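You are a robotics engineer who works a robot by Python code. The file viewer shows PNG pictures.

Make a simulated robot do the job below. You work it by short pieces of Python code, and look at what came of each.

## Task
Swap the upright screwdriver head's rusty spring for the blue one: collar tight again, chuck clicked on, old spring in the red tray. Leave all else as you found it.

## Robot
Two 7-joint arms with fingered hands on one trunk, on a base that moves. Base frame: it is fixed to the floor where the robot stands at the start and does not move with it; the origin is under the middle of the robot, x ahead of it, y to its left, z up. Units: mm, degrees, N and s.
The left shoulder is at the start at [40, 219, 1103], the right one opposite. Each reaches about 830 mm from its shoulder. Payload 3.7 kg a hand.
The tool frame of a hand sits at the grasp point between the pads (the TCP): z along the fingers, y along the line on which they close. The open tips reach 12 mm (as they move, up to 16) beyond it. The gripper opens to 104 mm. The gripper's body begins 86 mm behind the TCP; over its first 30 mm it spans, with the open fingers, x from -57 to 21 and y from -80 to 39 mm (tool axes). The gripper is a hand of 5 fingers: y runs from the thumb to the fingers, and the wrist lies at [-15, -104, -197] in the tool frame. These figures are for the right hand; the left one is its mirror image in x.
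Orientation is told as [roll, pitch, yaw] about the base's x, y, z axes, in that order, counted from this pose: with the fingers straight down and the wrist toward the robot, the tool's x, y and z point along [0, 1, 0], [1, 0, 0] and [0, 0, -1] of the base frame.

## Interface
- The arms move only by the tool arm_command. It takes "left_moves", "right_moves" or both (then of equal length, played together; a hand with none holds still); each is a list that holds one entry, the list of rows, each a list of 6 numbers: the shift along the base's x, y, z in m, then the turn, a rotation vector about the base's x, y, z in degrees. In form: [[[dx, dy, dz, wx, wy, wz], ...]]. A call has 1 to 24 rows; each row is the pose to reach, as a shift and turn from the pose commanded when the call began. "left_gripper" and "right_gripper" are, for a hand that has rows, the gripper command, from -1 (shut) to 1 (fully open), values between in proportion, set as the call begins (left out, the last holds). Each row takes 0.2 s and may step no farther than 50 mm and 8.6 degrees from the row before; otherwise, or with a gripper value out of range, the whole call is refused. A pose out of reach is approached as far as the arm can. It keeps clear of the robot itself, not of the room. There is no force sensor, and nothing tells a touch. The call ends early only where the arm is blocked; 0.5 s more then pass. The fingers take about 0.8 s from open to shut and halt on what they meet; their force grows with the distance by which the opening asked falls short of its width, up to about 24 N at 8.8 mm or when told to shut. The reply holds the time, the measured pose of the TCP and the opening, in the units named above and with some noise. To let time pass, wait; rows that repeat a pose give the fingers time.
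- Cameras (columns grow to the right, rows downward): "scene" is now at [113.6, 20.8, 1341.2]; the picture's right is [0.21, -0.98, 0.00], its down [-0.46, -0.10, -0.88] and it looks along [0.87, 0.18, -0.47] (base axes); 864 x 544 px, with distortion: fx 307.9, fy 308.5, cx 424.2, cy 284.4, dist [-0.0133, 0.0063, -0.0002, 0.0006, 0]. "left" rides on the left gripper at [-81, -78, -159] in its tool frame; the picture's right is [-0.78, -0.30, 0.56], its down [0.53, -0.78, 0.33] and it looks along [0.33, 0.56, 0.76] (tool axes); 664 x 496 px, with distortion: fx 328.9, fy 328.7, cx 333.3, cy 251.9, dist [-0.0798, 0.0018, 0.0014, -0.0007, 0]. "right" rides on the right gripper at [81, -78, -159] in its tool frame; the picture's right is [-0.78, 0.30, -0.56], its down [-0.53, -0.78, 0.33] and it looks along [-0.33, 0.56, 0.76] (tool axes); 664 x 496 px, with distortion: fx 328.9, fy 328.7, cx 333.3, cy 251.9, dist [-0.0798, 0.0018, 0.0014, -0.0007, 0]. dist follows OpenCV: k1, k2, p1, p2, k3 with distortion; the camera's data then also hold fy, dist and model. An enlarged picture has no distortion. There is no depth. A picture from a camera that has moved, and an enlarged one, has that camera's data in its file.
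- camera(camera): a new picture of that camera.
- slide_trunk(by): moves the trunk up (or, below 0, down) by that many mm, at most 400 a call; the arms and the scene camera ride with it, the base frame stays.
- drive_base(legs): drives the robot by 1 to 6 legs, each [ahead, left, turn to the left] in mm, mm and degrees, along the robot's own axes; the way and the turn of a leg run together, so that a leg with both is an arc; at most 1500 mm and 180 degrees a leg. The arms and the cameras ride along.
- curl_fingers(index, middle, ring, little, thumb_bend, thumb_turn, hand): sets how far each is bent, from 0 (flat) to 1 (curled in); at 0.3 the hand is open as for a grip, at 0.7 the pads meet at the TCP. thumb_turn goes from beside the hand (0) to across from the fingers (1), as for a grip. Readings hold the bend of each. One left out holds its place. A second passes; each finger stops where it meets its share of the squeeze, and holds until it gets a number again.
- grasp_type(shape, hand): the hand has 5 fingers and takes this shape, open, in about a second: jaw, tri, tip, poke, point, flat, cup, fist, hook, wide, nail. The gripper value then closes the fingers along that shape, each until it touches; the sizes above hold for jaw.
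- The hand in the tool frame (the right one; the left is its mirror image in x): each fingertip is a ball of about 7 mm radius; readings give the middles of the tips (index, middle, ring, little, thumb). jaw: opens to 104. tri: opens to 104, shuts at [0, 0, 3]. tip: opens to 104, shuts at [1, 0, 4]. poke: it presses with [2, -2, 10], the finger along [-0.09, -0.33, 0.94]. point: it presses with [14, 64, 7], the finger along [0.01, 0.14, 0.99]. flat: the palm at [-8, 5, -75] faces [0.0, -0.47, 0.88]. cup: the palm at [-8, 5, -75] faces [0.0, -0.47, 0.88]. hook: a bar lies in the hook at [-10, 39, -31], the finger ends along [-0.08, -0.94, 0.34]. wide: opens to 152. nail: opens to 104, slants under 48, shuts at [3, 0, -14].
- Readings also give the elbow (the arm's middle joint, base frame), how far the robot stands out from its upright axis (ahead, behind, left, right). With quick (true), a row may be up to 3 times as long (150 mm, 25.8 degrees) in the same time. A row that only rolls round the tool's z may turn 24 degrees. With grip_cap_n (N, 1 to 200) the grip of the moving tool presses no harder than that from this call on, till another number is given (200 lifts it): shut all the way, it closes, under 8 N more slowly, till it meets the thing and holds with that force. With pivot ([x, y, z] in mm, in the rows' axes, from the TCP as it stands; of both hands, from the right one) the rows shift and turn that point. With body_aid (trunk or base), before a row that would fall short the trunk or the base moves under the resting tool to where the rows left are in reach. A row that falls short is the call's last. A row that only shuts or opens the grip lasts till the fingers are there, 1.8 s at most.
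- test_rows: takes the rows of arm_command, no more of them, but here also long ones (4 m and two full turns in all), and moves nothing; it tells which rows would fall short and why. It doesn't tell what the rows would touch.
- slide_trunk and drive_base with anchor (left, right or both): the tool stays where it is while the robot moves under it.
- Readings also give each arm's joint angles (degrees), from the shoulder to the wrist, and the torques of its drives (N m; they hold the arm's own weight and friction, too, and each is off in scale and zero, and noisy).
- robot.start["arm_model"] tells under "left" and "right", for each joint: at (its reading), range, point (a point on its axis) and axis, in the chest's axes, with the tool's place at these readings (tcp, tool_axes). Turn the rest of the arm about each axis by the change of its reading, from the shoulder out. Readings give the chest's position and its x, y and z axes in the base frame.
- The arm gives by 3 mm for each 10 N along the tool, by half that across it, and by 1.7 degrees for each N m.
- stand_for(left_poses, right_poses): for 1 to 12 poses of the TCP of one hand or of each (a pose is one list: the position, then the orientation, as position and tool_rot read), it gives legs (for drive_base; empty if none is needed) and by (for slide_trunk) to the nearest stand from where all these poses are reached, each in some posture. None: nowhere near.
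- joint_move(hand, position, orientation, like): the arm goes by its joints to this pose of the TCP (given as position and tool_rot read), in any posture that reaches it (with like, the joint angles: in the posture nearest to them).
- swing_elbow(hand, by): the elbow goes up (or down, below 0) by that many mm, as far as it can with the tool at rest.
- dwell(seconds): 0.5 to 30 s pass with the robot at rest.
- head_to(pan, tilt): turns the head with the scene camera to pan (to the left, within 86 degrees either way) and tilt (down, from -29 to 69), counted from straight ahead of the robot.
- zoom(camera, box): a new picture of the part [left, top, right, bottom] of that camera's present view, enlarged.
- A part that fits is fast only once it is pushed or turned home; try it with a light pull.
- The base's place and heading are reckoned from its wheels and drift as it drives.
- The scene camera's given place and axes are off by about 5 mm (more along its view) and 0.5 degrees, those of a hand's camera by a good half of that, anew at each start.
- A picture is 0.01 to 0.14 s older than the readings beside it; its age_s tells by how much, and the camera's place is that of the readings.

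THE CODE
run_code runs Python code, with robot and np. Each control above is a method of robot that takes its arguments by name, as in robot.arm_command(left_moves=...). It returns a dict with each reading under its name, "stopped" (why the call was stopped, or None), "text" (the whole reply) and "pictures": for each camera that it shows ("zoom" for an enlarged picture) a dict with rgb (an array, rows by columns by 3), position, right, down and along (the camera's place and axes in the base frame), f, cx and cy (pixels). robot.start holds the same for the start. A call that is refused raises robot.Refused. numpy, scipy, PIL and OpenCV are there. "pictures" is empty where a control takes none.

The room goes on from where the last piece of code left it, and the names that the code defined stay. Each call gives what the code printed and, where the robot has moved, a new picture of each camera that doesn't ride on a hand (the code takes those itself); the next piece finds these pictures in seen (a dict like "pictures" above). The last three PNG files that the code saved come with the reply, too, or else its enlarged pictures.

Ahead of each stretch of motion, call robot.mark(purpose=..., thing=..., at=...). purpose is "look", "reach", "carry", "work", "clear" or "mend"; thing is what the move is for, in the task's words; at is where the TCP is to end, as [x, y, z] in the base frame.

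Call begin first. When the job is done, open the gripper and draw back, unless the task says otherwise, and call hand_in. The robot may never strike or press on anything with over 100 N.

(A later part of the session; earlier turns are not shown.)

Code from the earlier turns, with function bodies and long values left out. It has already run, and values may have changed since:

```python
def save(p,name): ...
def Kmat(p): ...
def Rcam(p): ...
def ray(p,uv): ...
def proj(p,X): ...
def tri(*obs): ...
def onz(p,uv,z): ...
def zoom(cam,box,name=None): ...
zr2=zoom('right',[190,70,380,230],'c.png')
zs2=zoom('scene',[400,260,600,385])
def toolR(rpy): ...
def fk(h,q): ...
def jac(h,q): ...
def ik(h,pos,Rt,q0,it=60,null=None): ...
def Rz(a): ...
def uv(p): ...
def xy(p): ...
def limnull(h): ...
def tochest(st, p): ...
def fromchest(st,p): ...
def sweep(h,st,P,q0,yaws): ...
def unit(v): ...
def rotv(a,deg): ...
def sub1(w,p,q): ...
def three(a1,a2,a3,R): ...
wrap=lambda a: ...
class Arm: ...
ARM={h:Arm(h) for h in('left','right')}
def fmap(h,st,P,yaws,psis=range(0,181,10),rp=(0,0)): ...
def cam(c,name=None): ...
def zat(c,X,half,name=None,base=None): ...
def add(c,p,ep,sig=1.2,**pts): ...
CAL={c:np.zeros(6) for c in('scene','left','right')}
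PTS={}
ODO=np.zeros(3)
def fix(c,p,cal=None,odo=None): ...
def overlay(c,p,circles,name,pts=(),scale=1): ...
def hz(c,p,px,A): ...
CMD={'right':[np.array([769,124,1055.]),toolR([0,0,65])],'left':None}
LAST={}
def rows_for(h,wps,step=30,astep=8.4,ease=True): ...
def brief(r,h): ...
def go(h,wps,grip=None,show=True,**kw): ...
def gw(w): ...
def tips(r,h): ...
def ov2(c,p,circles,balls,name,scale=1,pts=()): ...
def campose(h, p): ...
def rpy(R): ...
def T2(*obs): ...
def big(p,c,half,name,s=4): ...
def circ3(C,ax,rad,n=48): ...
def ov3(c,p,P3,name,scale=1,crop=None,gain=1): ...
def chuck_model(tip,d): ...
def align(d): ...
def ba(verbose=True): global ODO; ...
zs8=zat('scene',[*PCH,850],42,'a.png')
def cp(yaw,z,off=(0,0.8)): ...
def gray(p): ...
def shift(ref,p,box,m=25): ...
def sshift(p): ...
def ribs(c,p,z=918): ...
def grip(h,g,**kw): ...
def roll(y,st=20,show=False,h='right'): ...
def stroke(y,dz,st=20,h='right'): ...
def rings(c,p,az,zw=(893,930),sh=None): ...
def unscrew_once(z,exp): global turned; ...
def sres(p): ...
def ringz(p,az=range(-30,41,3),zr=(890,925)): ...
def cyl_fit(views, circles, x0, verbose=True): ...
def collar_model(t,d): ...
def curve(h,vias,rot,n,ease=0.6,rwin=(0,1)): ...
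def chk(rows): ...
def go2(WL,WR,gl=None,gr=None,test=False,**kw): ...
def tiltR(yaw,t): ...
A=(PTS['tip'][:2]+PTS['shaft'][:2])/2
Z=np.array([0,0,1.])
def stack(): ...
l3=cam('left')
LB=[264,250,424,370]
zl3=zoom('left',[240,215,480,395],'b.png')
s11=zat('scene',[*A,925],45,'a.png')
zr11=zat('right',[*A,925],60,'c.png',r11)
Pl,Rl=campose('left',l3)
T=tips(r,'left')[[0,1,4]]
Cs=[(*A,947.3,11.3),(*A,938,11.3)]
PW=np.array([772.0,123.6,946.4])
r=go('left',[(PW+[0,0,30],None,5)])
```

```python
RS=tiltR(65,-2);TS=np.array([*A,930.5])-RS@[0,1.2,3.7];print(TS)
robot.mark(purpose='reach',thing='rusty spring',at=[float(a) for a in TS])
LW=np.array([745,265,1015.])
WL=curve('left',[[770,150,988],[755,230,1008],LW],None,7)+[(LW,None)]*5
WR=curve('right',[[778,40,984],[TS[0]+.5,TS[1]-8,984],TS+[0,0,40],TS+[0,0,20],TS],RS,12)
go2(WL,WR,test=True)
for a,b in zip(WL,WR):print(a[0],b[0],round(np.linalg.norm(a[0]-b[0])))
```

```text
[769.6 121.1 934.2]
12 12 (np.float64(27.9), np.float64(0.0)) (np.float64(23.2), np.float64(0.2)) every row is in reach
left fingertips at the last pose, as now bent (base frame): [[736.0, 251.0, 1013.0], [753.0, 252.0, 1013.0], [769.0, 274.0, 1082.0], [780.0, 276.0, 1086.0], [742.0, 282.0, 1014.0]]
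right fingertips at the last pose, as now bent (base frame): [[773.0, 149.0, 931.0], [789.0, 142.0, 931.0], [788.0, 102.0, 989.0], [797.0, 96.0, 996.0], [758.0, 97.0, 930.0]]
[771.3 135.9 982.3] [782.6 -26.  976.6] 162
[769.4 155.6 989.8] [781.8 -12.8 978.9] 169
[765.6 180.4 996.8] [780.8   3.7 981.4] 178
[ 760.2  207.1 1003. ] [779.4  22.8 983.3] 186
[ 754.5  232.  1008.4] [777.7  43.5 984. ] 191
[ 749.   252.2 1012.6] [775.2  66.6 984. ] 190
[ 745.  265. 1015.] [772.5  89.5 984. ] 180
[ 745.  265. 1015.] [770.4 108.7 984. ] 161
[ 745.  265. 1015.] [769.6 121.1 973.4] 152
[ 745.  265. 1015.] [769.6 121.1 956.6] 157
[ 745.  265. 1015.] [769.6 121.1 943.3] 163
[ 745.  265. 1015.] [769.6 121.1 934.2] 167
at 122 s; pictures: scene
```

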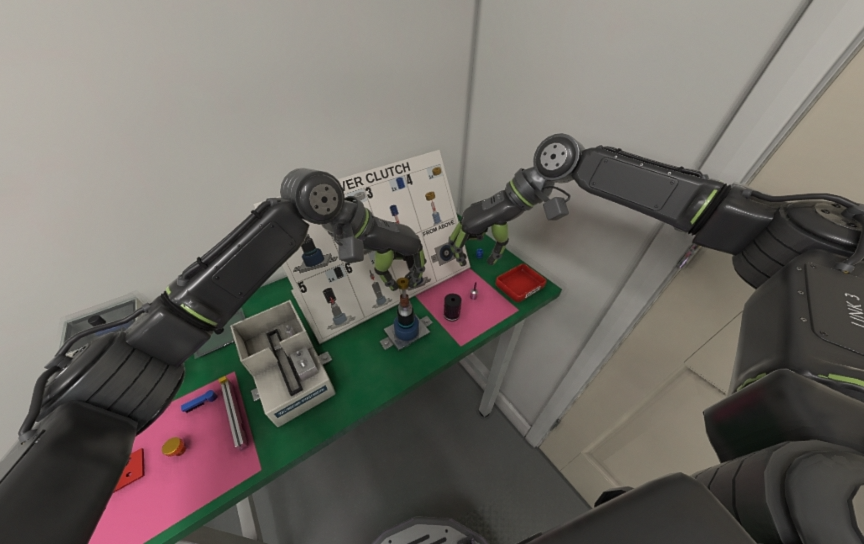

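```python
r=go2(WL,WR);print(r['right_fingertips'])
HB=[240,250,400,370]
sp0=zoom('right',HB);s13=zat('scene',[*A,925],45);l13=zat('left',[*A,935],42)
T=tips(r,'right')[[0,1,4]];Cs=[(*A,938,8),(*A,917,8),(*A,961,3)]
ov2('scene',s13,Cs,T,'a.png');ov2('right',sp0,Cs,T,'b.png',1.3);ov2('left',l13,Cs,T,'c.png',1.3);print(campose('right',cam('right'))[0])
```

```text
left t 125.2 stop None pos [742.7, 263.5, 1016.8] rot [-0.1, -2.3, -84.8] w 16.5 | cmd [ 745.  265. 1015.]
   q [71.8, 26.8, -54.8, 95.5, 90.2, -81.0, -22.4] tq [16.17, 0.15, 5.89, 2.46, 0.26, 0.78, 0.02] elbow uv [ 729.9  424.3 1082.5]
right t 125.2 stop None pos [770.1, 121.6, 934.9] rot [0.1, -1.7, 65.0] w 40.8 | cmd [769.6 121.1 934.2]
   q [91.3, 49.4, -97.5, 101.2, 100.9, -46.0, -18.5] tq [13.43, 0.28, 6.16, 0.64, 0.1, 0.71, 0.03] elbow uv [ 471.1 -328.8 1163.2]
[[8.3, 27.9, 4.3], [-9.1, 26.9, 3.2], [-24.5, -7.1, -54.9], [-35.8, -9.8, -62.5], [-0.8, -26.7, 2.8]]
[769.  120.5 935.5]
at 125 s; pictures: scene, a.png, b.png, c.png
```

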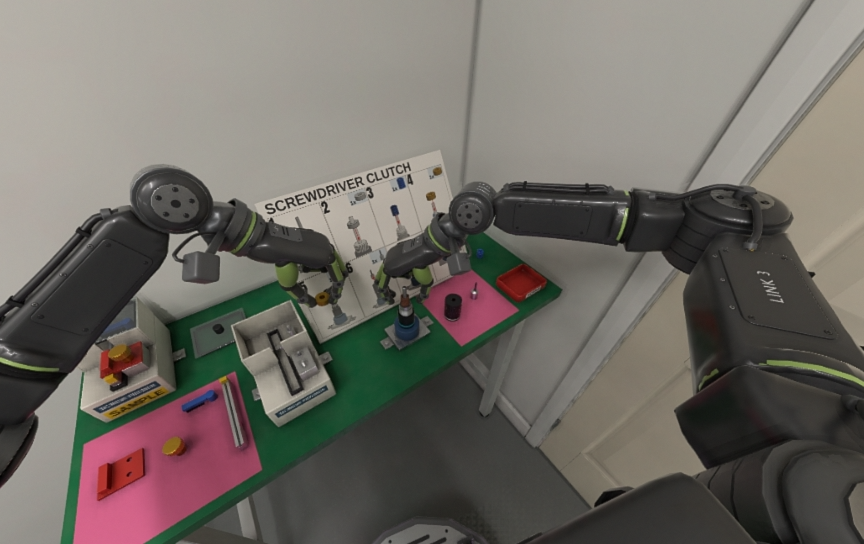

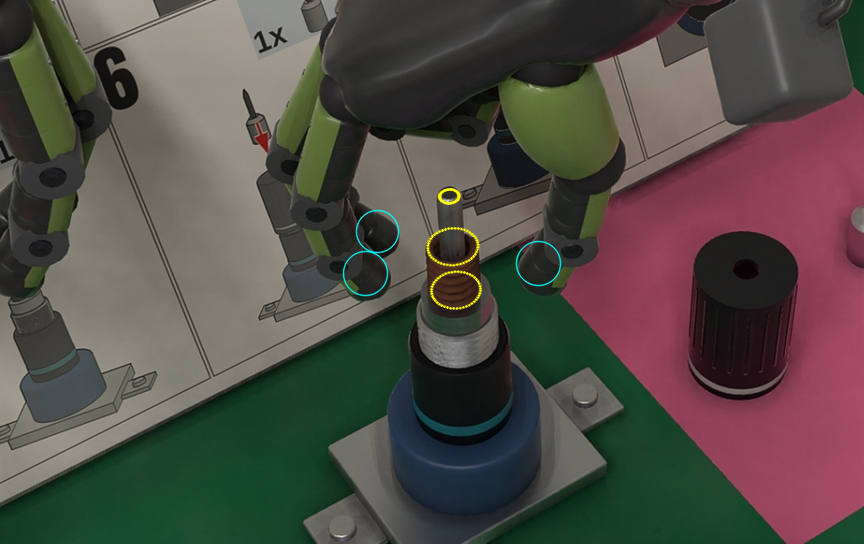

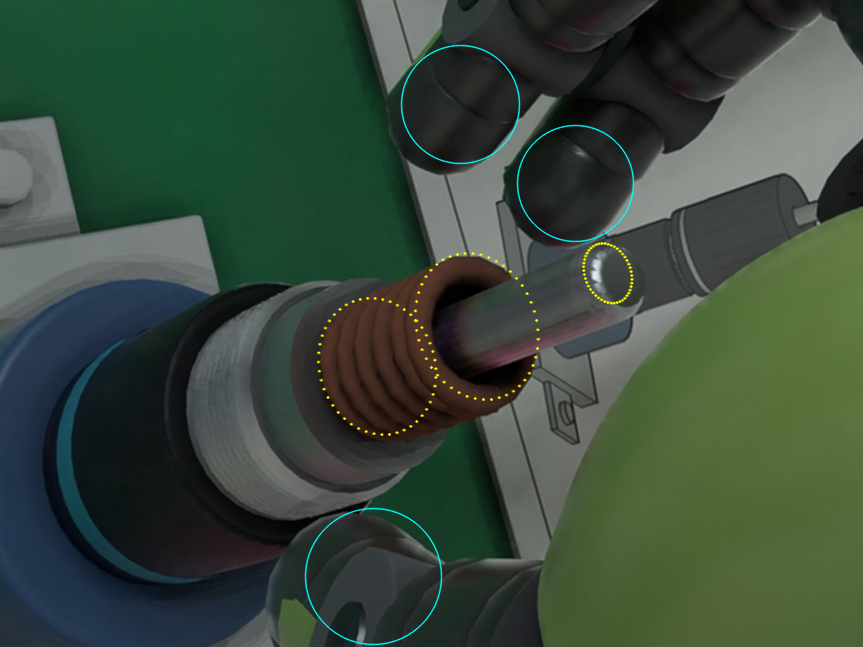

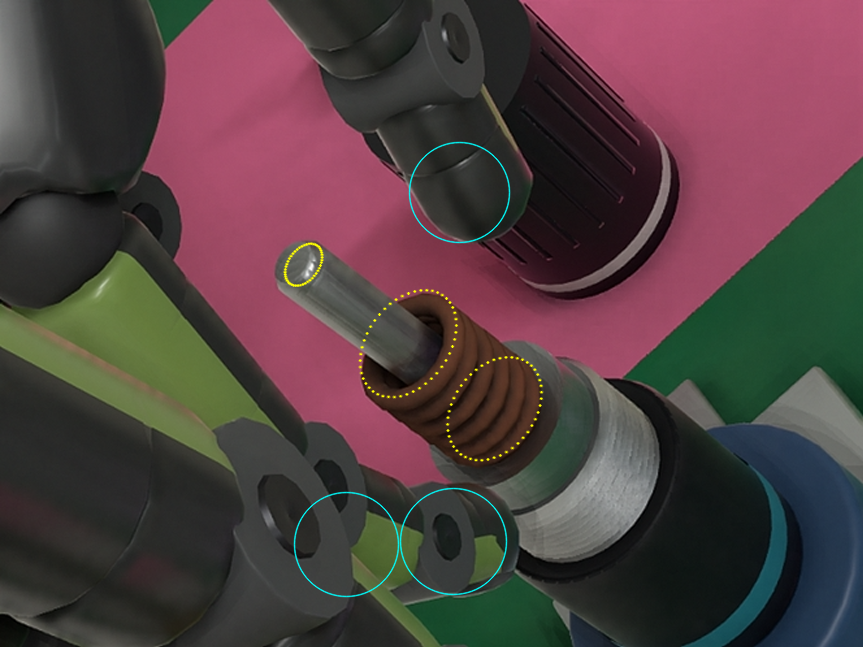

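```python
r=grip('right',-1,grip_cap_n=8);brief(r,'right');print(r['right_fingertips'])
sp_on=zoom('right',HB,'c.png')
if 5<r['right_gripper_width']<16:
    robot.mark(purpose='carry',thing='rusty spring',at=[float(a) for a in TS+[0,0,52]])
    r=go('right',[(TS+[0,0,52],None,7.5)]);print(r['right_fingertips'])
    sp_up=zoom('right',HB,'b.png');sps_up=zat('scene',[*A,945],45,'a.png');spl_up=zat('left',[*A,955],42)
```

```text
right t 127.1 stop None pos [769.9, 121.3, 935.0] rot [0.1, -1.7, 64.9] w 13.9 | cmd [769.6 121.1 934.2]
   q [91.3, 49.5, -97.5, 101.2, 100.9, -46.0, -18.5] tq [13.43, -0.24, 6.27, 0.51, 0.13, 0.68, 0.04] elbow uv [ 471.1 -328.8 1163.2]
[[9.3, 11.4, 2.7], [-8.1, 13.6, 4.1], [-25.9, -6.7, -56.8], [-35.8, -7.9, -63.8], [-0.4, -13.3, 2.9]]
right t 128.9 stop None pos [771.1, 120.5, 987.5] rot [-0.1, -1.8, 64.9] w 12.9 | cmd [769.6 121.1 986.2]
   q [95.6, 49.7, -93.7, 101.2, 104.2, -52.3, -17.5] tq [13.75, -0.47, 6.24, -0.29, 0.23, 0.6, 0.04] elbow uv [ 468.4 -326.3 1180.2]
[[8.4, 11.0, 2.6], [-9.8, 10.9, 2.6], [-24.4, -4.7, -67.3], [-37.6, -5.2, -69.5], [-0.4, -13.3, 2.9]]
at 129 s; pictures: scene, c.png, b.png, a.png
```

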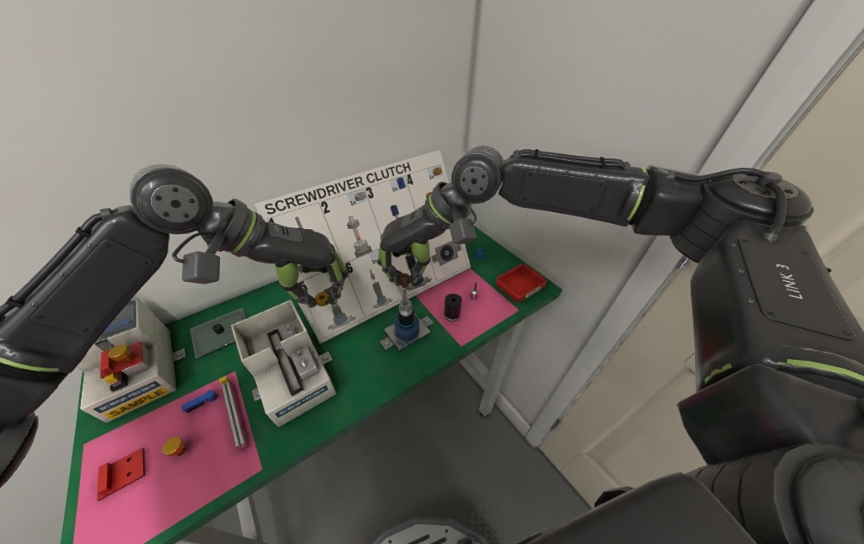

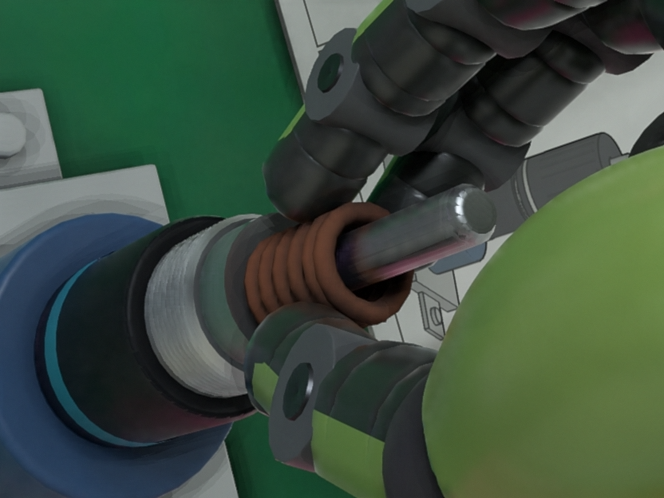

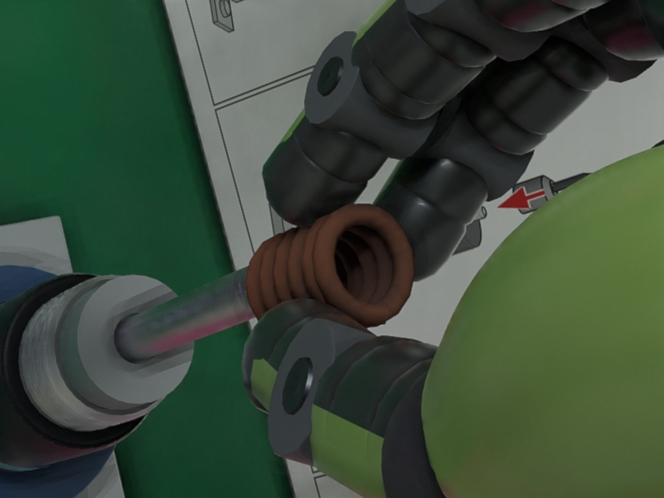

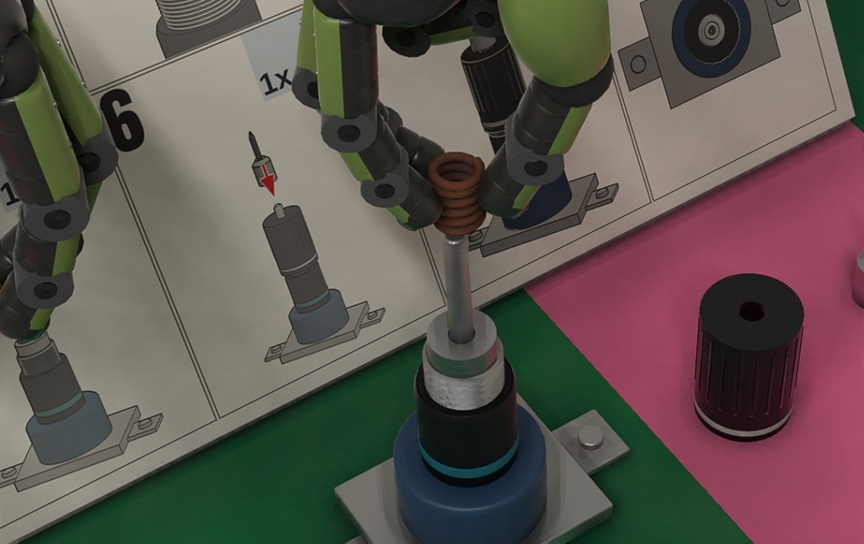

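```python
st1=zat('scene',[840,-170,830],40,'a.png')
lt1=zat('left',[860,-160,830],50,'b.png')
for zz in (838,843):
  print(zz,[uv(onz(fix('scene',zs2,odo=ODO),u,zz))[:2] for u in[(591,303),(744,301),(799,376),(632,383)]])
  print(zz,[uv(onz(fix('right',zr2,odo=ODO),u,zz))[:2] for u in[(422,262),(538,322),(530,408),(405,347)]])
  print(zz,[uv(onz(fix('scene',zs8),u,zz))[:2] for u in[(592,201),(765,111),(733,320)]])
print(uv(PTS['spr']))
```

```text
838 [array([ 781.3, -341.4]), array([ 778.8, -439.1]), array([ 705.4, -436.9]), array([ 703.7, -336.7])]
838 [array([ 776.6, -339.3]), array([ 779.2, -437. ]), array([ 702.3, -436.1]), array([ 702.1, -336.7])]
838 [array([ 776.5, -342.8]), array([ 775. , -437.2]), array([ 701.9, -341.3])]
843 [array([ 774.6, -338. ]), array([ 772.2, -434.8]), array([ 699.5, -432.6]), array([ 697.9, -333.4])]
843 [array([ 771.4, -337. ]), array([ 774. , -433.7]), array([ 697.9, -432.7]), array([ 697.7, -334.4])]
843 [array([ 773.2, -338.5]), array([ 771.7, -432. ]), array([ 699.3, -337. ])]
[ 878.8 -377.1  840.9]
at 129 s; pictures: a.png, b.png
```

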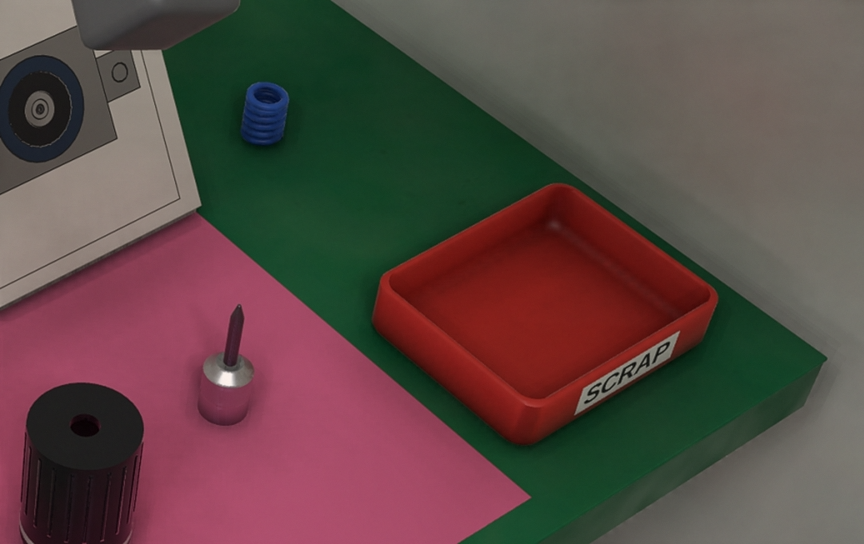

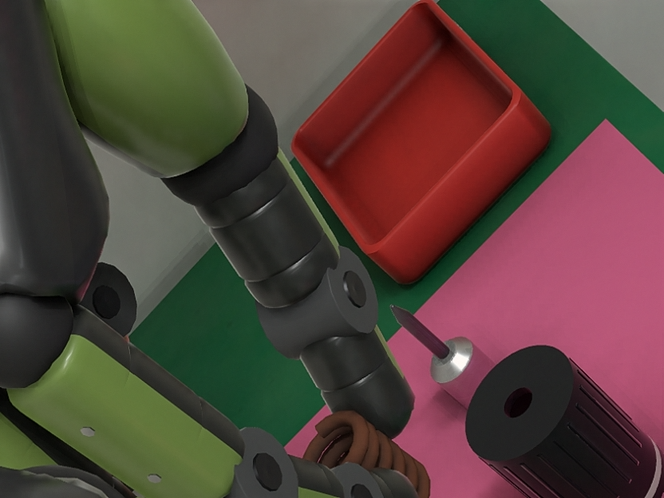

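```python
r=LAST['r'];st=(*r['chest position'][:2],0.1,r['chest position'][2]);print(st,r['stands out'],r['right_elbow'])
add('scene',st1,1,spr=(267,92),mFR=(531,497));ba(False);print(PTS['spr'],uv(PTS['spr']))
def elb(P,yaw,psis=(40,60,80,90,100,120)):
    o=[]
    for ps_,so in zip(psis,ARM['right'].sols(tochest(st,P),Rz(-st[2])@toolR([0,0,yaw]),psis)):
        so=[s for s in so if s[0][5]<0 and s[0][1]<90]
        o.append((ps_,uv(fromchest(st,so[0][2])).round().tolist(),round(so[0][0][5])) if so else (ps_,None))
    return o
print('now',elb(CMD['right'][0],65))
for y in(-10,5,20,35):
    print('tray',y,elb(xy([737,-380,842]),y));print('blue',y,elb([945,-143,835],y))
f=fix('scene',cam('scene'))
print([uv(onz(f,u,0)) for u in[(527,443),(541,449),(588,505)]], uv(onz(fix('scene',st1),(828,359),818.5)))
```

```text
(279.3, 248.8, 0.1, 1162.1) [559.0, 344.0, 424.0, 517.0] [535.5, -197.7, 1180.2]
[ 946.1 -143.5  840.9] [ 879.3 -377.4  840.9]
now [(40, [504.0, -254.0, 1005.0], -95), (60, [488.0, -300.0, 1063.0], -80), (80, [477.0, -325.0, 1135.0], -64), (90, [475.0, -327.0, 1174.0], -56), (100, [474.0, -324.0, 1212.0], -48), (120, [477.0, -297.0, 1284.0], -34)]
tray -10 [(40, [367.0, -279.0, 946.0], -75), (60, [347.0, -323.0, 998.0], -66), (80, [343.0, -353.0, 1062.0], -55), (90, [348.0, -362.0, 1096.0], -49), (100, [357.0, -366.0, 1131.0], -43), (120, [387.0, -360.0, 1195.0], -30)]
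blue -10 [(40, [498.0, -260.0, 1005.0], -62), (60, [490.0, -286.0, 1036.0], -56), (80, [490.0, -303.0, 1074.0], -49), (90, [493.0, -307.0, 1094.0], -44), (100, [498.0, -308.0, 1114.0], -40), (120, [513.0, -301.0, 1152.0], -31)]
tray 5 [(40, [367.0, -285.0, 952.0], -73), (60, [345.0, -326.0, 1002.0], -62), (80, [340.0, -354.0, 1064.0], -50), (90, [344.0, -362.0, 1097.0], -43), (100, [352.0, -366.0, 1129.0], -36), (120, [381.0, -362.0, 1191.0], -22)]
blue 5 [(40, [501.0, -265.0, 1016.0], -60), (60, [493.0, -288.0, 1043.0], -53), (80, [492.0, -303.0, 1077.0], -45), (90, [494.0, -306.0, 1094.0], -41), (100, [499.0, -307.0, 1112.0], -37), (120, [512.0, -302.0, 1146.0], -29)]
tray 20 [(40, [375.0, -292.0, 962.0], -75), (60, [353.0, -328.0, 1009.0], -63), (80, [347.0, -354.0, 1066.0], -50), (90, [350.0, -362.0, 1097.0], -43), (100, [357.0, -366.0, 1128.0], -36), (120, [383.0, -362.0, 1185.0], -24)]
blue 20 [(40, [516.0, -266.0, 1038.0], -61), (60, [509.0, -282.0, 1058.0], -55), (80, [508.0, -292.0, 1082.0], -48), (90, [510.0, -295.0, 1095.0], -45), (100, [513.0, -296.0, 1108.0], -42), (120, [522.0, -292.0, 1132.0], -37)]
tray 35 [(40, [390.0, -299.0, 976.0], -79), (60, [369.0, -330.0, 1018.0], -67), (80, [363.0, -353.0, 1070.0], -55), (90, [366.0, -360.0, 1097.0], -49), (100, [372.0, -363.0, 1125.0], -43), (120, [395.0, -360.0, 1177.0], -33)]
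blue 35 [(40, None), (60, None), (80, None), (90, None), (100, None), (120, None)]
[array([ 537.4, -473.3,    0. ]), array([ 488.6, -503.2,    0. ]), array([ 262. , -496.6,    0. ])] [ 665.5 -464.2  818.5]
at 129 s; pictures: none, as the robot has not moved
```

```python
RB=tiltR(14,-2);PT=xy([736,-384,840])
robot.mark(purpose='carry',thing='rusty spring',at=[float(a) for a in PT])
W=curve('right',[xy([775,-130,986]),xy([750,-300,935]),xy([737,-378,885]),PT+[0,0,14],PT],RB,14,rwin=(0,.8))
rows,_=rows_for('right',W);t=robot.test_rows(right_moves=[rows])['text'];print(chk(rows),t)
if t.startswith('every'):
    r=go('right',W)
    a=zoom('right',[180,200,460,410],'b.png');b=zat('scene',PT,42,'a.png')
```

```text
(np.float64(35.2), np.float64(4.6)) every row is in reach
right fingertips at the last pose, as now bent (base frame): [[818.0, -176.0, 837.0], [822.0, -193.0, 837.0], [809.0, -212.0, 906.0], [811.0, -224.0, 910.0], [796.0, -189.0, 838.0]]
right t 132.1 stop None pos [808.8, -187.5, 840.3] rot [0.2, -2.3, 14.1] w 13.5 | cmd [ 809.  -186.1  840. ]
   q [82.2, 71.8, -103.4, 83.9, 91.8, -29.8, -3.1] tq [10.02, 1.78, 5.2, 0.07, -0.11, 0.47, 0.02] elbow uv [ 349.1 -369.9 1139.7]
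at 132 s; pictures: scene, b.png, a.png
```

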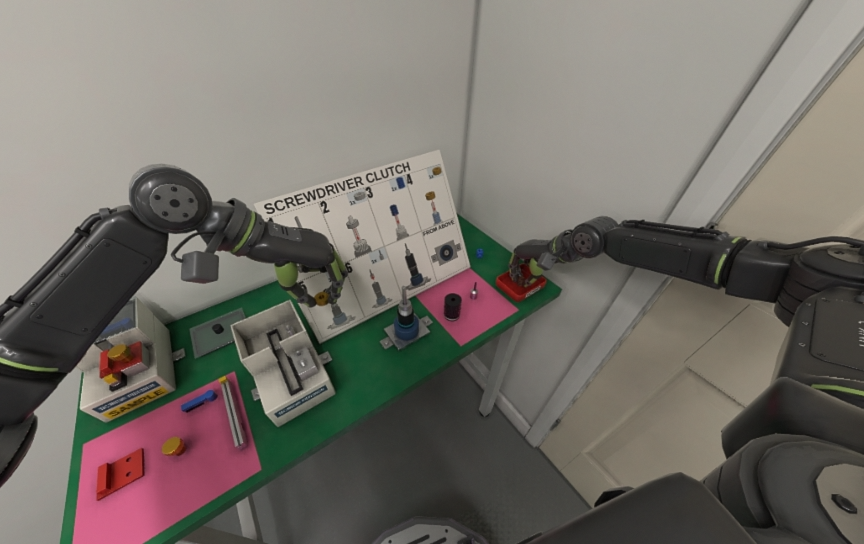

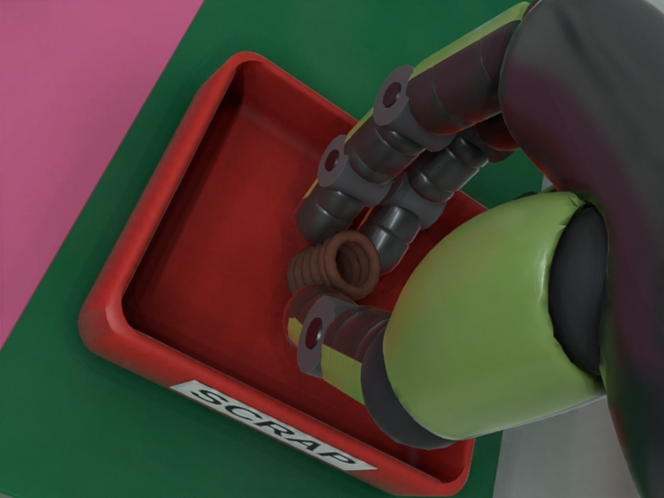

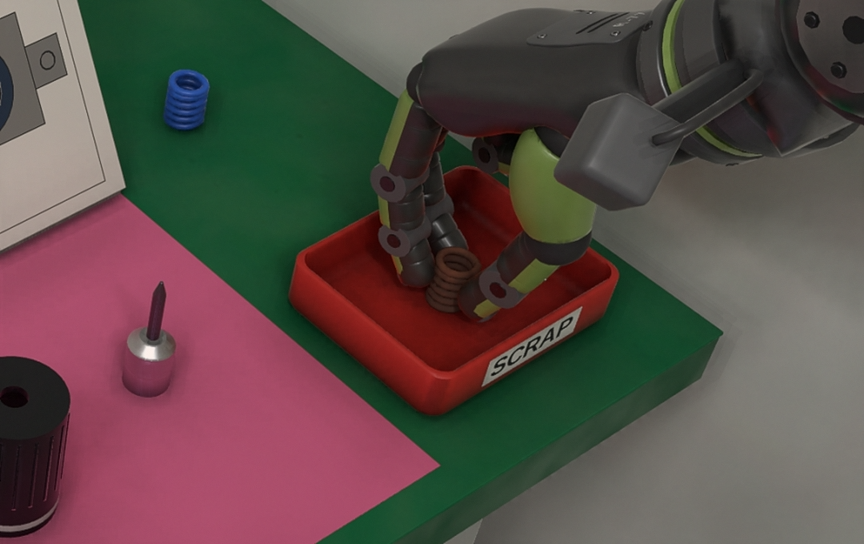

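```python
robot.mark(purpose='clear',thing='rusty spring',at=[float(a) for a in PT+[0,0,30]])
r=grip('right',gw(28));print(r['right_gripper_width'])
B=PTS['spr'][:2].copy();TB=np.array([*B,832.3])-RB@[0,1.2,3.7];print(TB)
robot.mark(purpose='reach',thing='blue spring',at=[float(a) for a in TB])
W=curve('right',[PT+[0,0,22],xy([760,-383,880]),xy([850,-379,880]),TB+[0,0,30]],None,9)
rows,_=rows_for('right',W);t=robot.test_rows(right_moves=[rows])['text'];print(chk(rows),t)
if t.startswith('every'):
    r=go('right',W[:2]+[(w[0],None,1e3) for w in W[2:]],)
    b1=zoom('right',HB,'b.png');bs1=zat('scene',[880,-160,840],42,'a.png')
```

```text
27.5
[ 944.8 -143.9  836. ]
(np.float64(25.7), np.float64(0.0)) every row is in reach
right fingertips at the last pose, as now bent (base frame): [[963.0, -130.0, 864.0], [967.0, -147.0, 863.0], [942.0, -170.0, 923.0], [944.0, -182.0, 931.0], [924.0, -149.0, 862.0]]
right t 136.4 stop None pos [945.1, -143.4, 866.3] rot [0.0, -2.1, 14.1] w 28.6 | cmd [ 944.8 -143.9  866. ]
   q [82.9, 45.1, -98.2, 49.2, 105.3, -38.4, -16.3] tq [17.27, 0.8, 4.18, -0.19, -0.03, 0.75, 0.12] elbow uv [ 486.4 -315.2 1128.8]
at 136 s; pictures: scene, b.png, a.png
```

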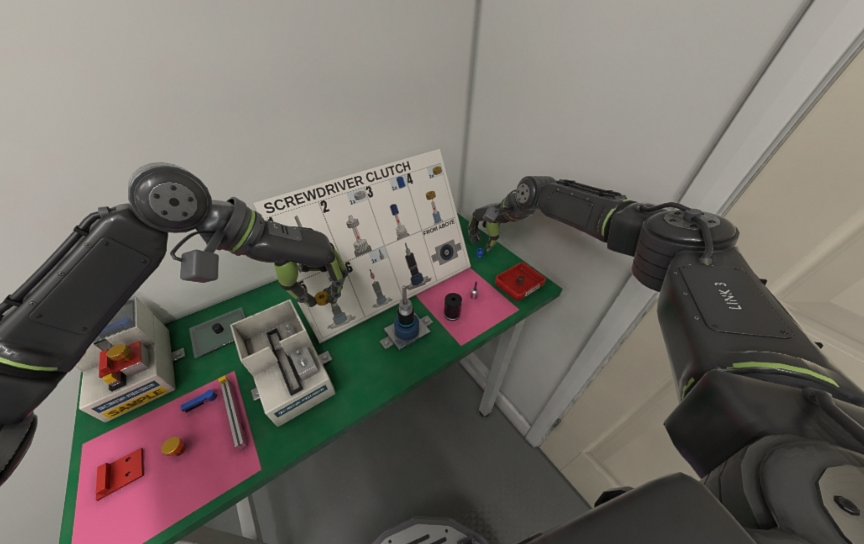

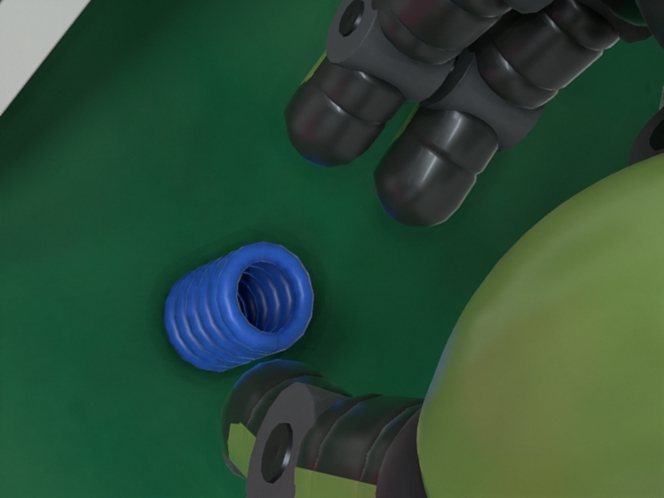

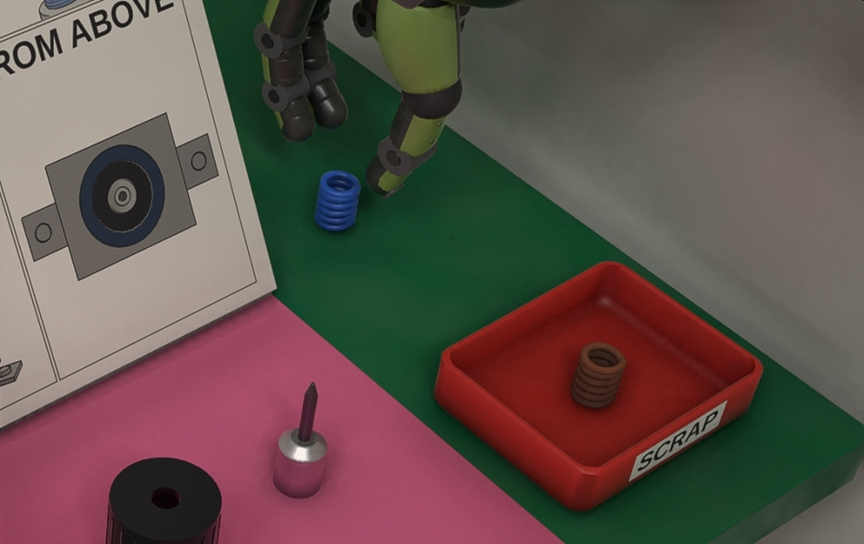

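```python
print(T2(('right',b1,(267,297)),('scene',bs1,(341,180))),onz(fix('right',b1),(267,297),839.5),onz(fix('scene',bs1),(341,180),839.5),campose('right',cam('right'))[0])
# top of the rusty spring in the tool frame, as it was held
def tool_ray(c,p,u):
    base=cam(c);P,R=campose(c,base);q=dict(p);q.update({k:base[k] for k in('position','right','down','along')})
    o,v=ray(fix(c,q),u);return R.T@(o-P),R.T@v
o,v=tool_ray('right',sp_up,(364,263));print('rusty top in tool',o+v*(-3.5-o[2])/v[2])
o,v=tool_ray('right',b1,(267,297));print('blue top in tool',o+v*(26.5-o[2])/v[2])
B=onz(fix('right',b1),(267,297),839.5)[:2]
ov3('right',b1,[circ3([*B,839],Z,8),circ3([*B,819.5],Z,8)],'b.png',1.3)
```

```text
(array([ 943.5, -142.9,  843.3]), [0.2, 0.2]) [ 945.4 -144.3  839.5] [ 947.7 -145.4  839.5] [ 943.4 -143.6  866.3]
rusty top in tool [ 0.1 -0.4 -3.5]
blue top in tool [-1.   0.6 26.5]
at 136 s; pictures: b.png
```

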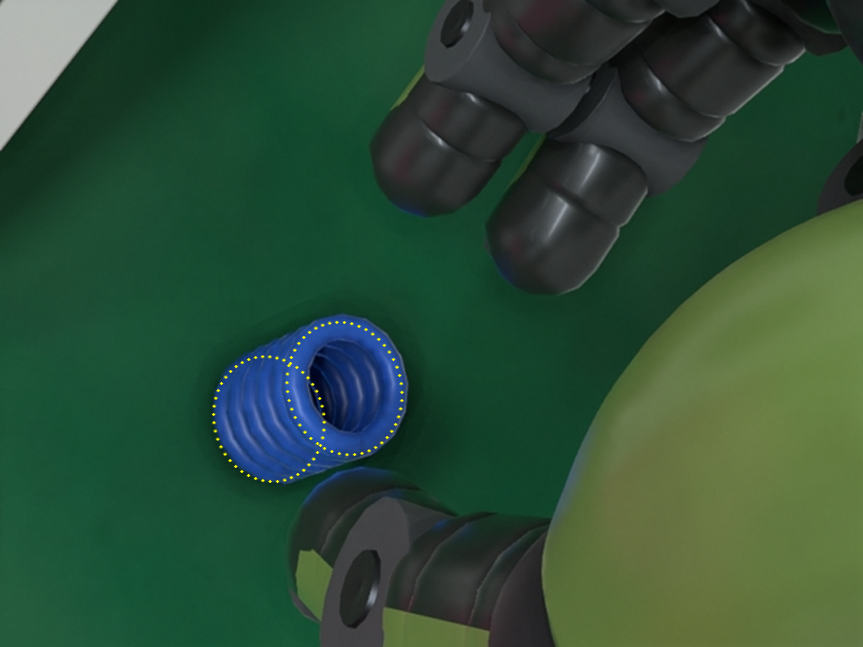

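```python
TB2=TB+[0.5,-0.6,0]
r=go('right',[(TB2+[0,0,12],None,10),(TB2,None,6)],grip=gw(34))
b2=zoom('right',HB,'c.png')
r=grip('right',-1,grip_cap_n=8);brief(r,'right');print(r['right_fingertips'])
b3=zoom('right',HB,'b.png');bs3=zat('scene',[*B,840],42,'a.png')
```

```text
right t 137.5 stop None pos [946.9, -143.3, 835.0] rot [0.1, -2.1, 14.1] w 32.6 | cmd [ 945.3 -144.5  836. ]
   q [78.6, 43.4, -96.1, 45.7, 106.6, -36.4, -19.7] tq [16.5, 1.86, 3.98, -0.12, 0.03, 0.72, 0.11] elbow uv [ 493.2 -308.5 1112.4]
right t 139.2 stop None pos [947.4, -143.3, 834.8] rot [0.0, -2.1, 14.1] w 10.7 | cmd [ 945.3 -144.5  836. ]
   q [78.6, 43.2, -96.0, 45.4, 106.6, -36.4, -19.8] tq [17.08, 1.67, 4.13, 0.23, 0.09, 0.67, 0.12] elbow uv [ 492.1 -307.2 1108.5]
[[9.5, 9.4, 3.9], [-9.1, 12.1, 3.3], [-24.9, -6.9, -59.8], [-35.5, -8.7, -65.8], [1.0, -12.8, 2.1]]
at 139 s; pictures: scene, c.png, b.png, a.png
```

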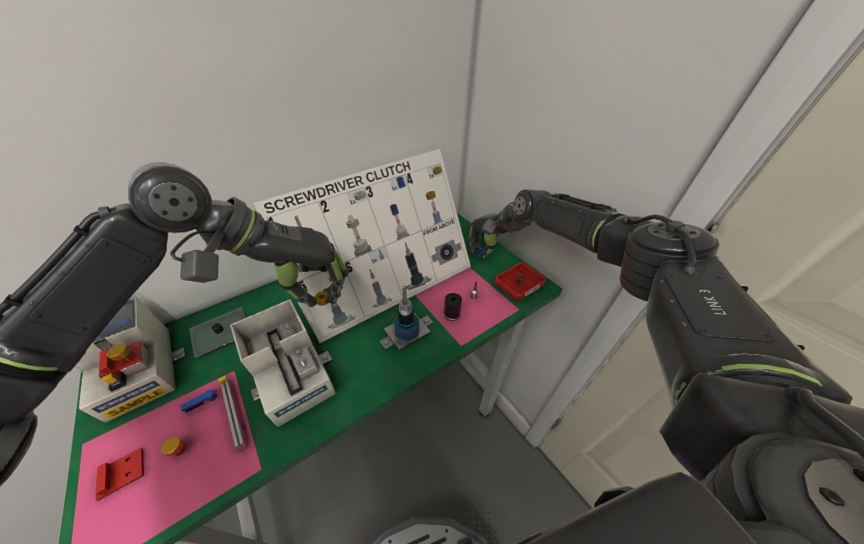

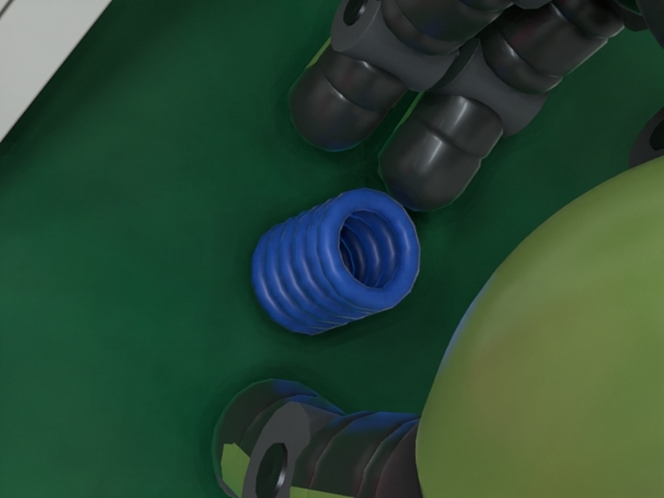

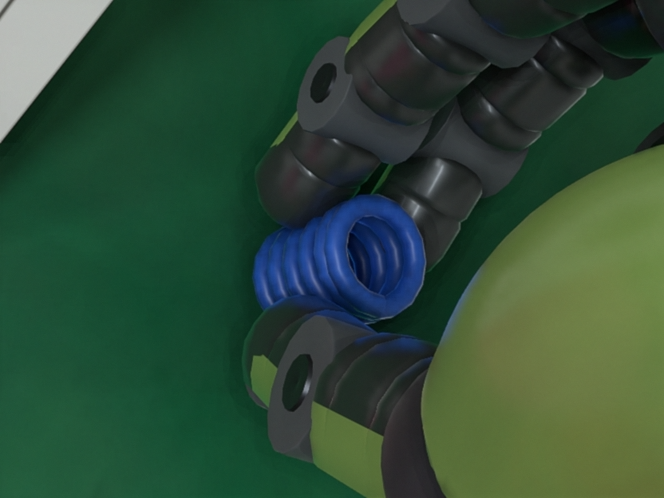

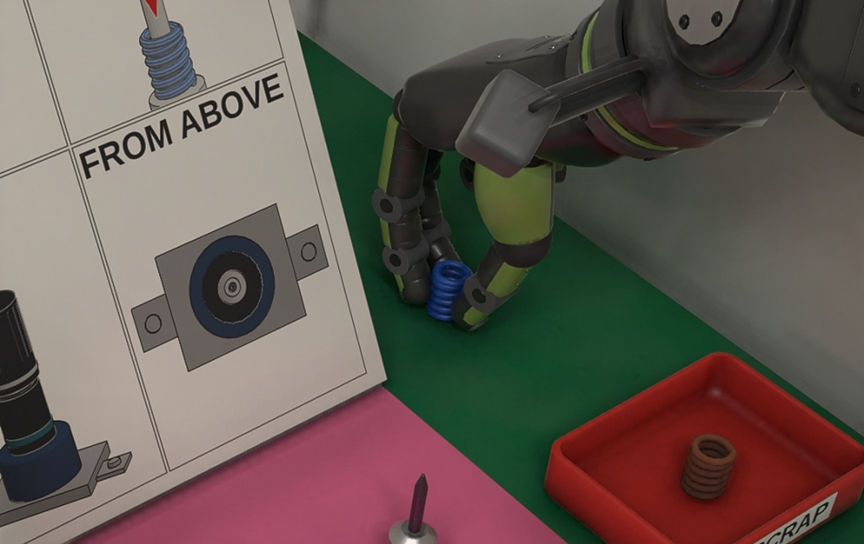

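```python
robot.mark(purpose='carry',thing='blue spring',at=[float(a) for a in TS])
W=curve('right',[TB2+[0,0,20],xy([850,-374,895]),xy([800,-290,955]),xy([782,-130,995]),TS+[0,0,53]],RS,16,rwin=(.2,.95))
rows,_=rows_for('right',W);t=robot.test_rows(right_moves=[rows])['text'];print(chk(rows),t)
if t.startswith('every'):
    r=go('right',W);print(r['right_fingertips'])
    b4=zoom('right',HB,'b.png');bs4=zat('scene',[*A,945],45,'a.png');bl4=zat('left',[*A,965],42,'c.png')
```

```text
(np.float64(34.7), np.float64(4.3)) every row is in reach
right fingertips at the last pose, as now bent (base frame): [[766.0, 134.0, 984.0], [783.0, 128.0, 984.0], [788.0, 102.0, 1047.0], [797.0, 97.0, 1053.0], [763.0, 110.0, 985.0]]
right t 143.4 stop None pos [769.5, 120.4, 987.1] rot [0.3, -2.4, 64.8] w 10.6 | cmd [769.6 121.1 987.2]
   q [96.7, 50.1, -94.7, 101.5, 105.4, -51.6, -17.6] tq [13.38, -0.63, 6.61, -0.19, 0.22, 0.6, 0.04] elbow uv [ 464.  -328.4 1181.7]
[[9.5, 9.4, 3.9], [-8.8, 11.5, 3.0], [-24.9, -4.1, -65.4], [-37.2, -5.1, -70.8], [0.3, -13.0, 3.7]]
at 143 s; pictures: scene, b.png, a.png, c.png
```

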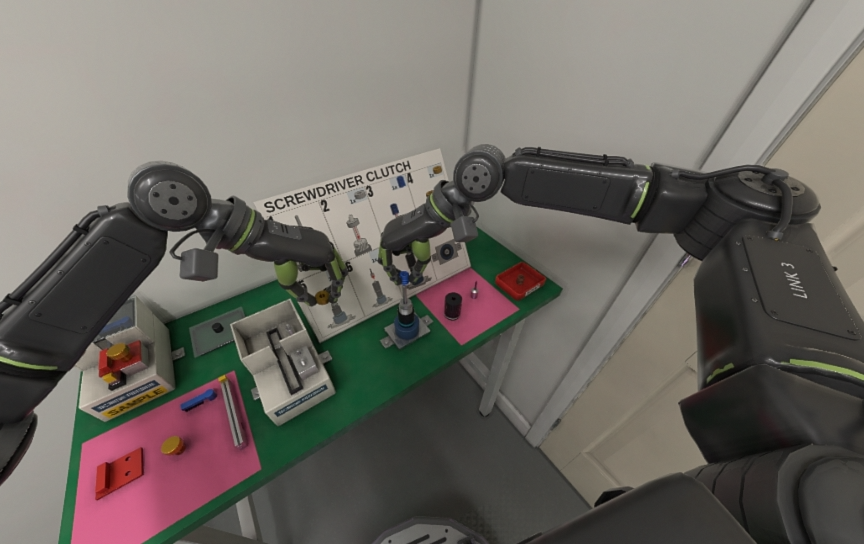

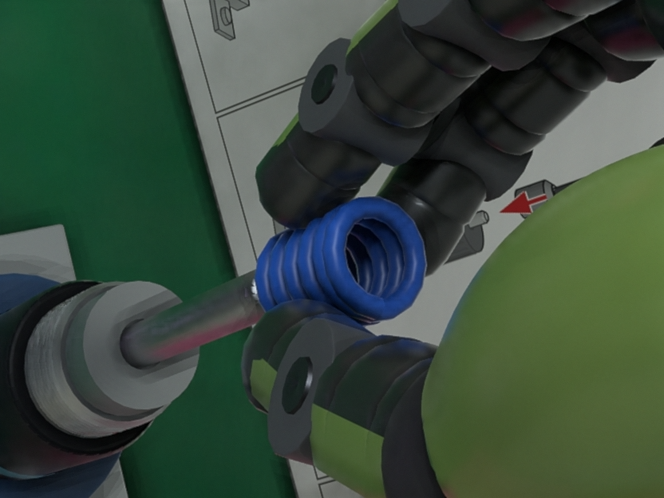

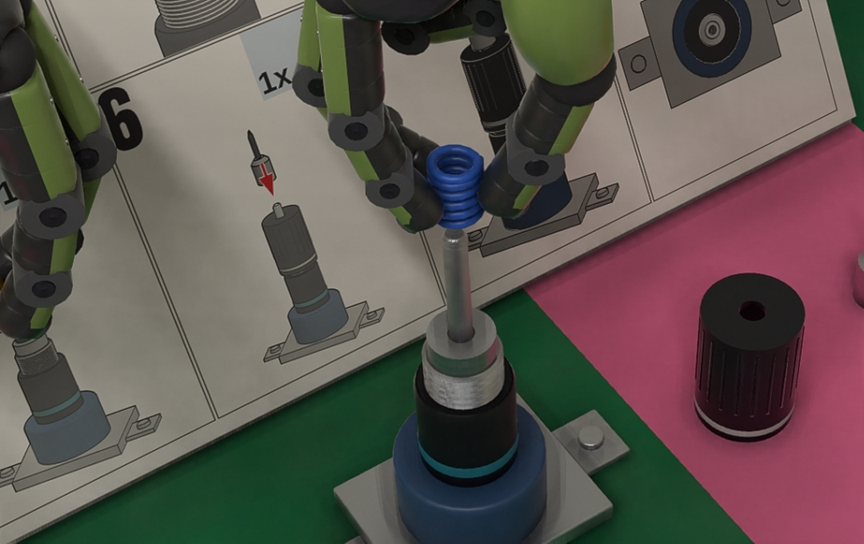

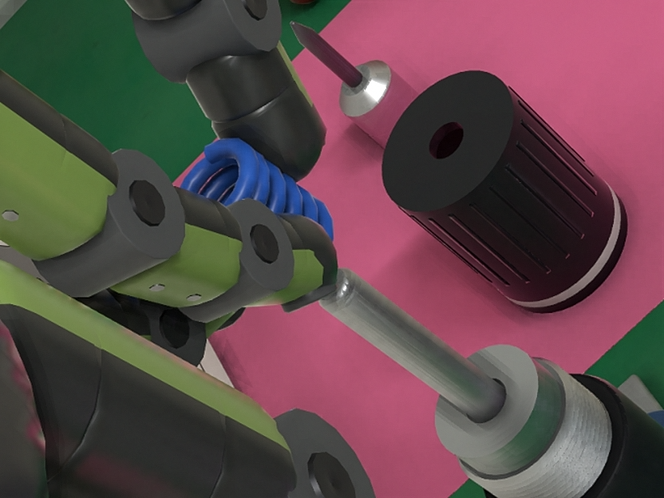

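```python
def axisM(z0,z1,rad): return [circ3([*A,960.8],Z,4,20),circ3([*A,917.2],Z,4,20),circ3([*A,917.2],Z,11.3,30),circ3([*A,z0],Z,rad,40),circ3([*A,z1],Z,rad,40)]
M=axisM(972.5,991,8.2)
ov3('scene',bs4,M,'a.png',4,(390,130,530,380),1.3);ov3('right',b4,M,'b.png',2.5,(60,170,450,430),1.3);ov3('left',bl4,M,'c.png',2.3,(160,110,570,480),1.2)
```

```text
at 143 s; pictures: a.png, b.png, c.png
```

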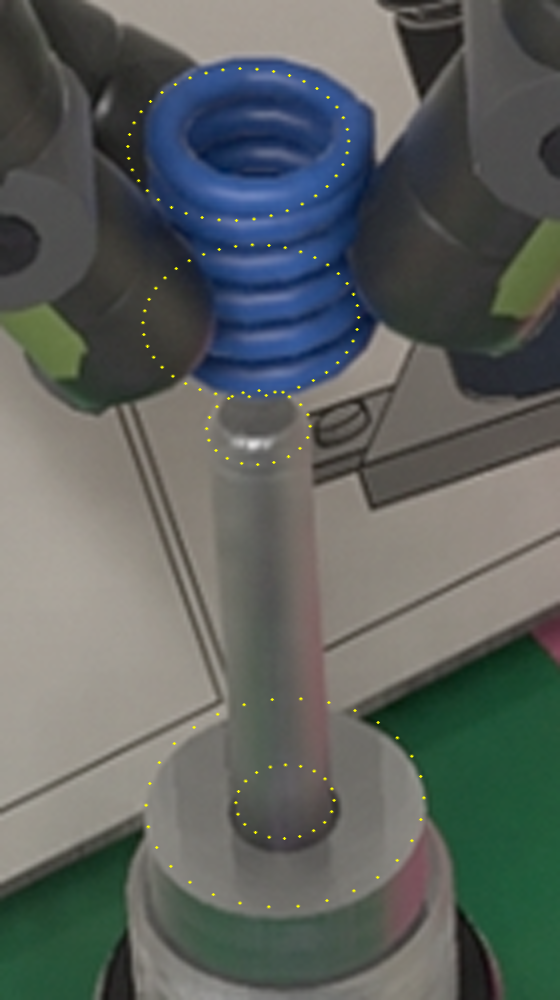

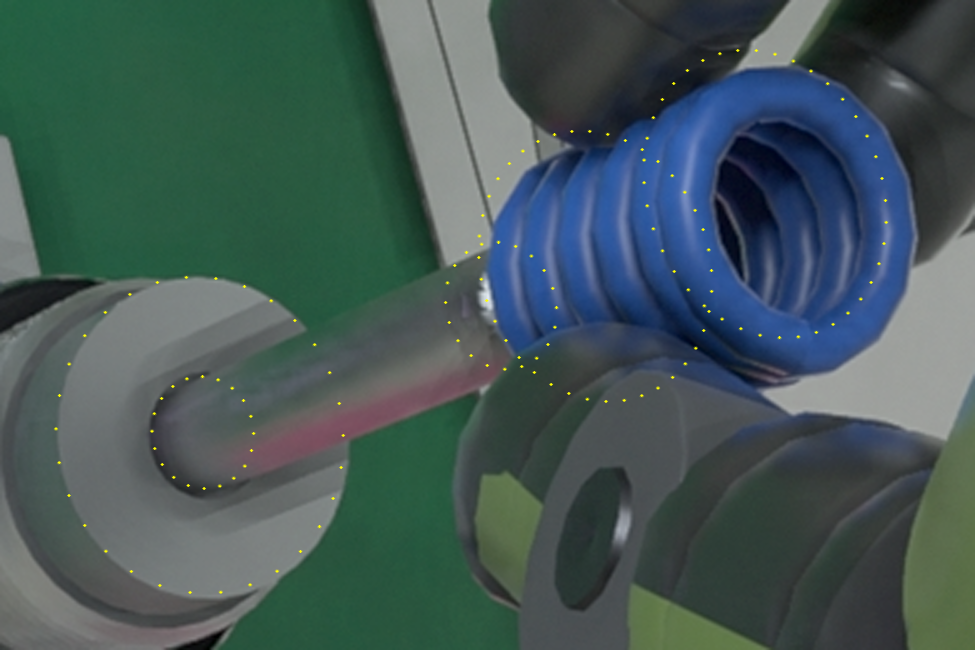

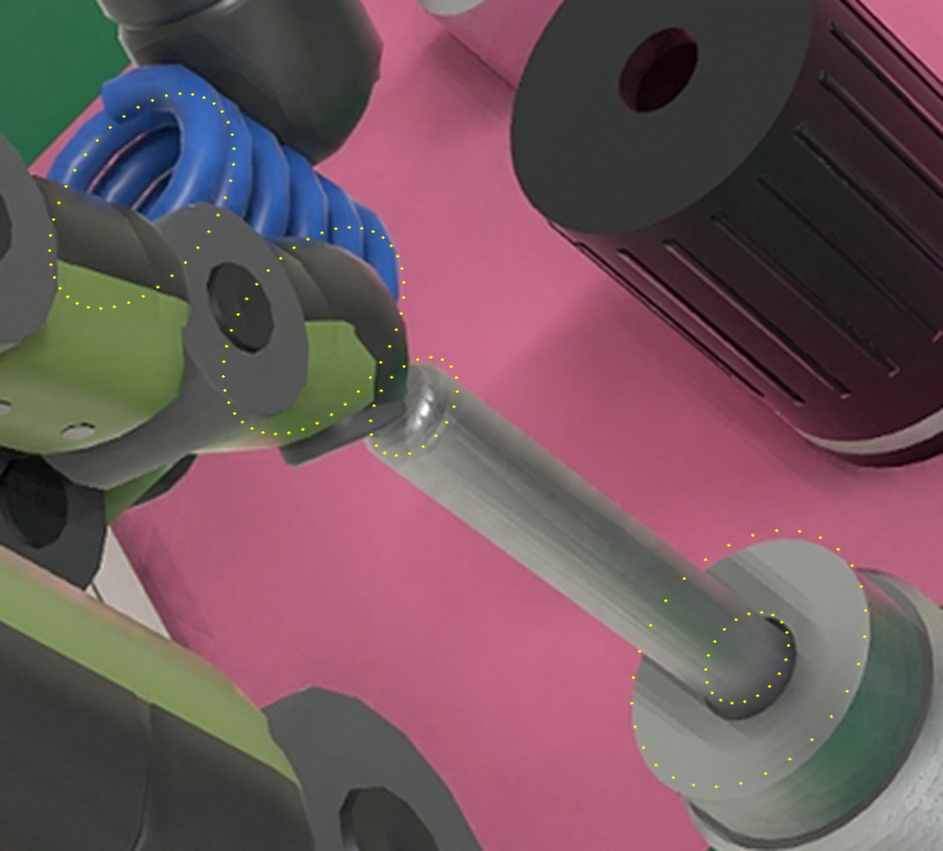

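```python
TS2=TS+[0.5,1.5,0]
robot.mark(purpose='carry',thing='blue spring',at=[float(a) for a in TS2])
r=go('right',[(TS2+[0,0,48],None,3),(TS2+[0,0,32],None,4)])
b5=zoom('right',HB,'b.png');bs5=zat('scene',[*A,945],45,'a.png')
```

```text
right t 145.0 stop None pos [770.4, 122.5, 967.7] rot [0.3, -2.4, 64.8] w 8.5 | cmd [770.1 122.6 966.2]
   q [96.3, 49.6, -97.6, 101.3, 105.0, -48.5, -18.3] tq [14.15, -0.8, 6.3, 0.07, 0.11, 0.64, 0.08] elbow uv [ 465.3 -328.9 1180.2]
at 145 s; pictures: scene, b.png, a.png
```

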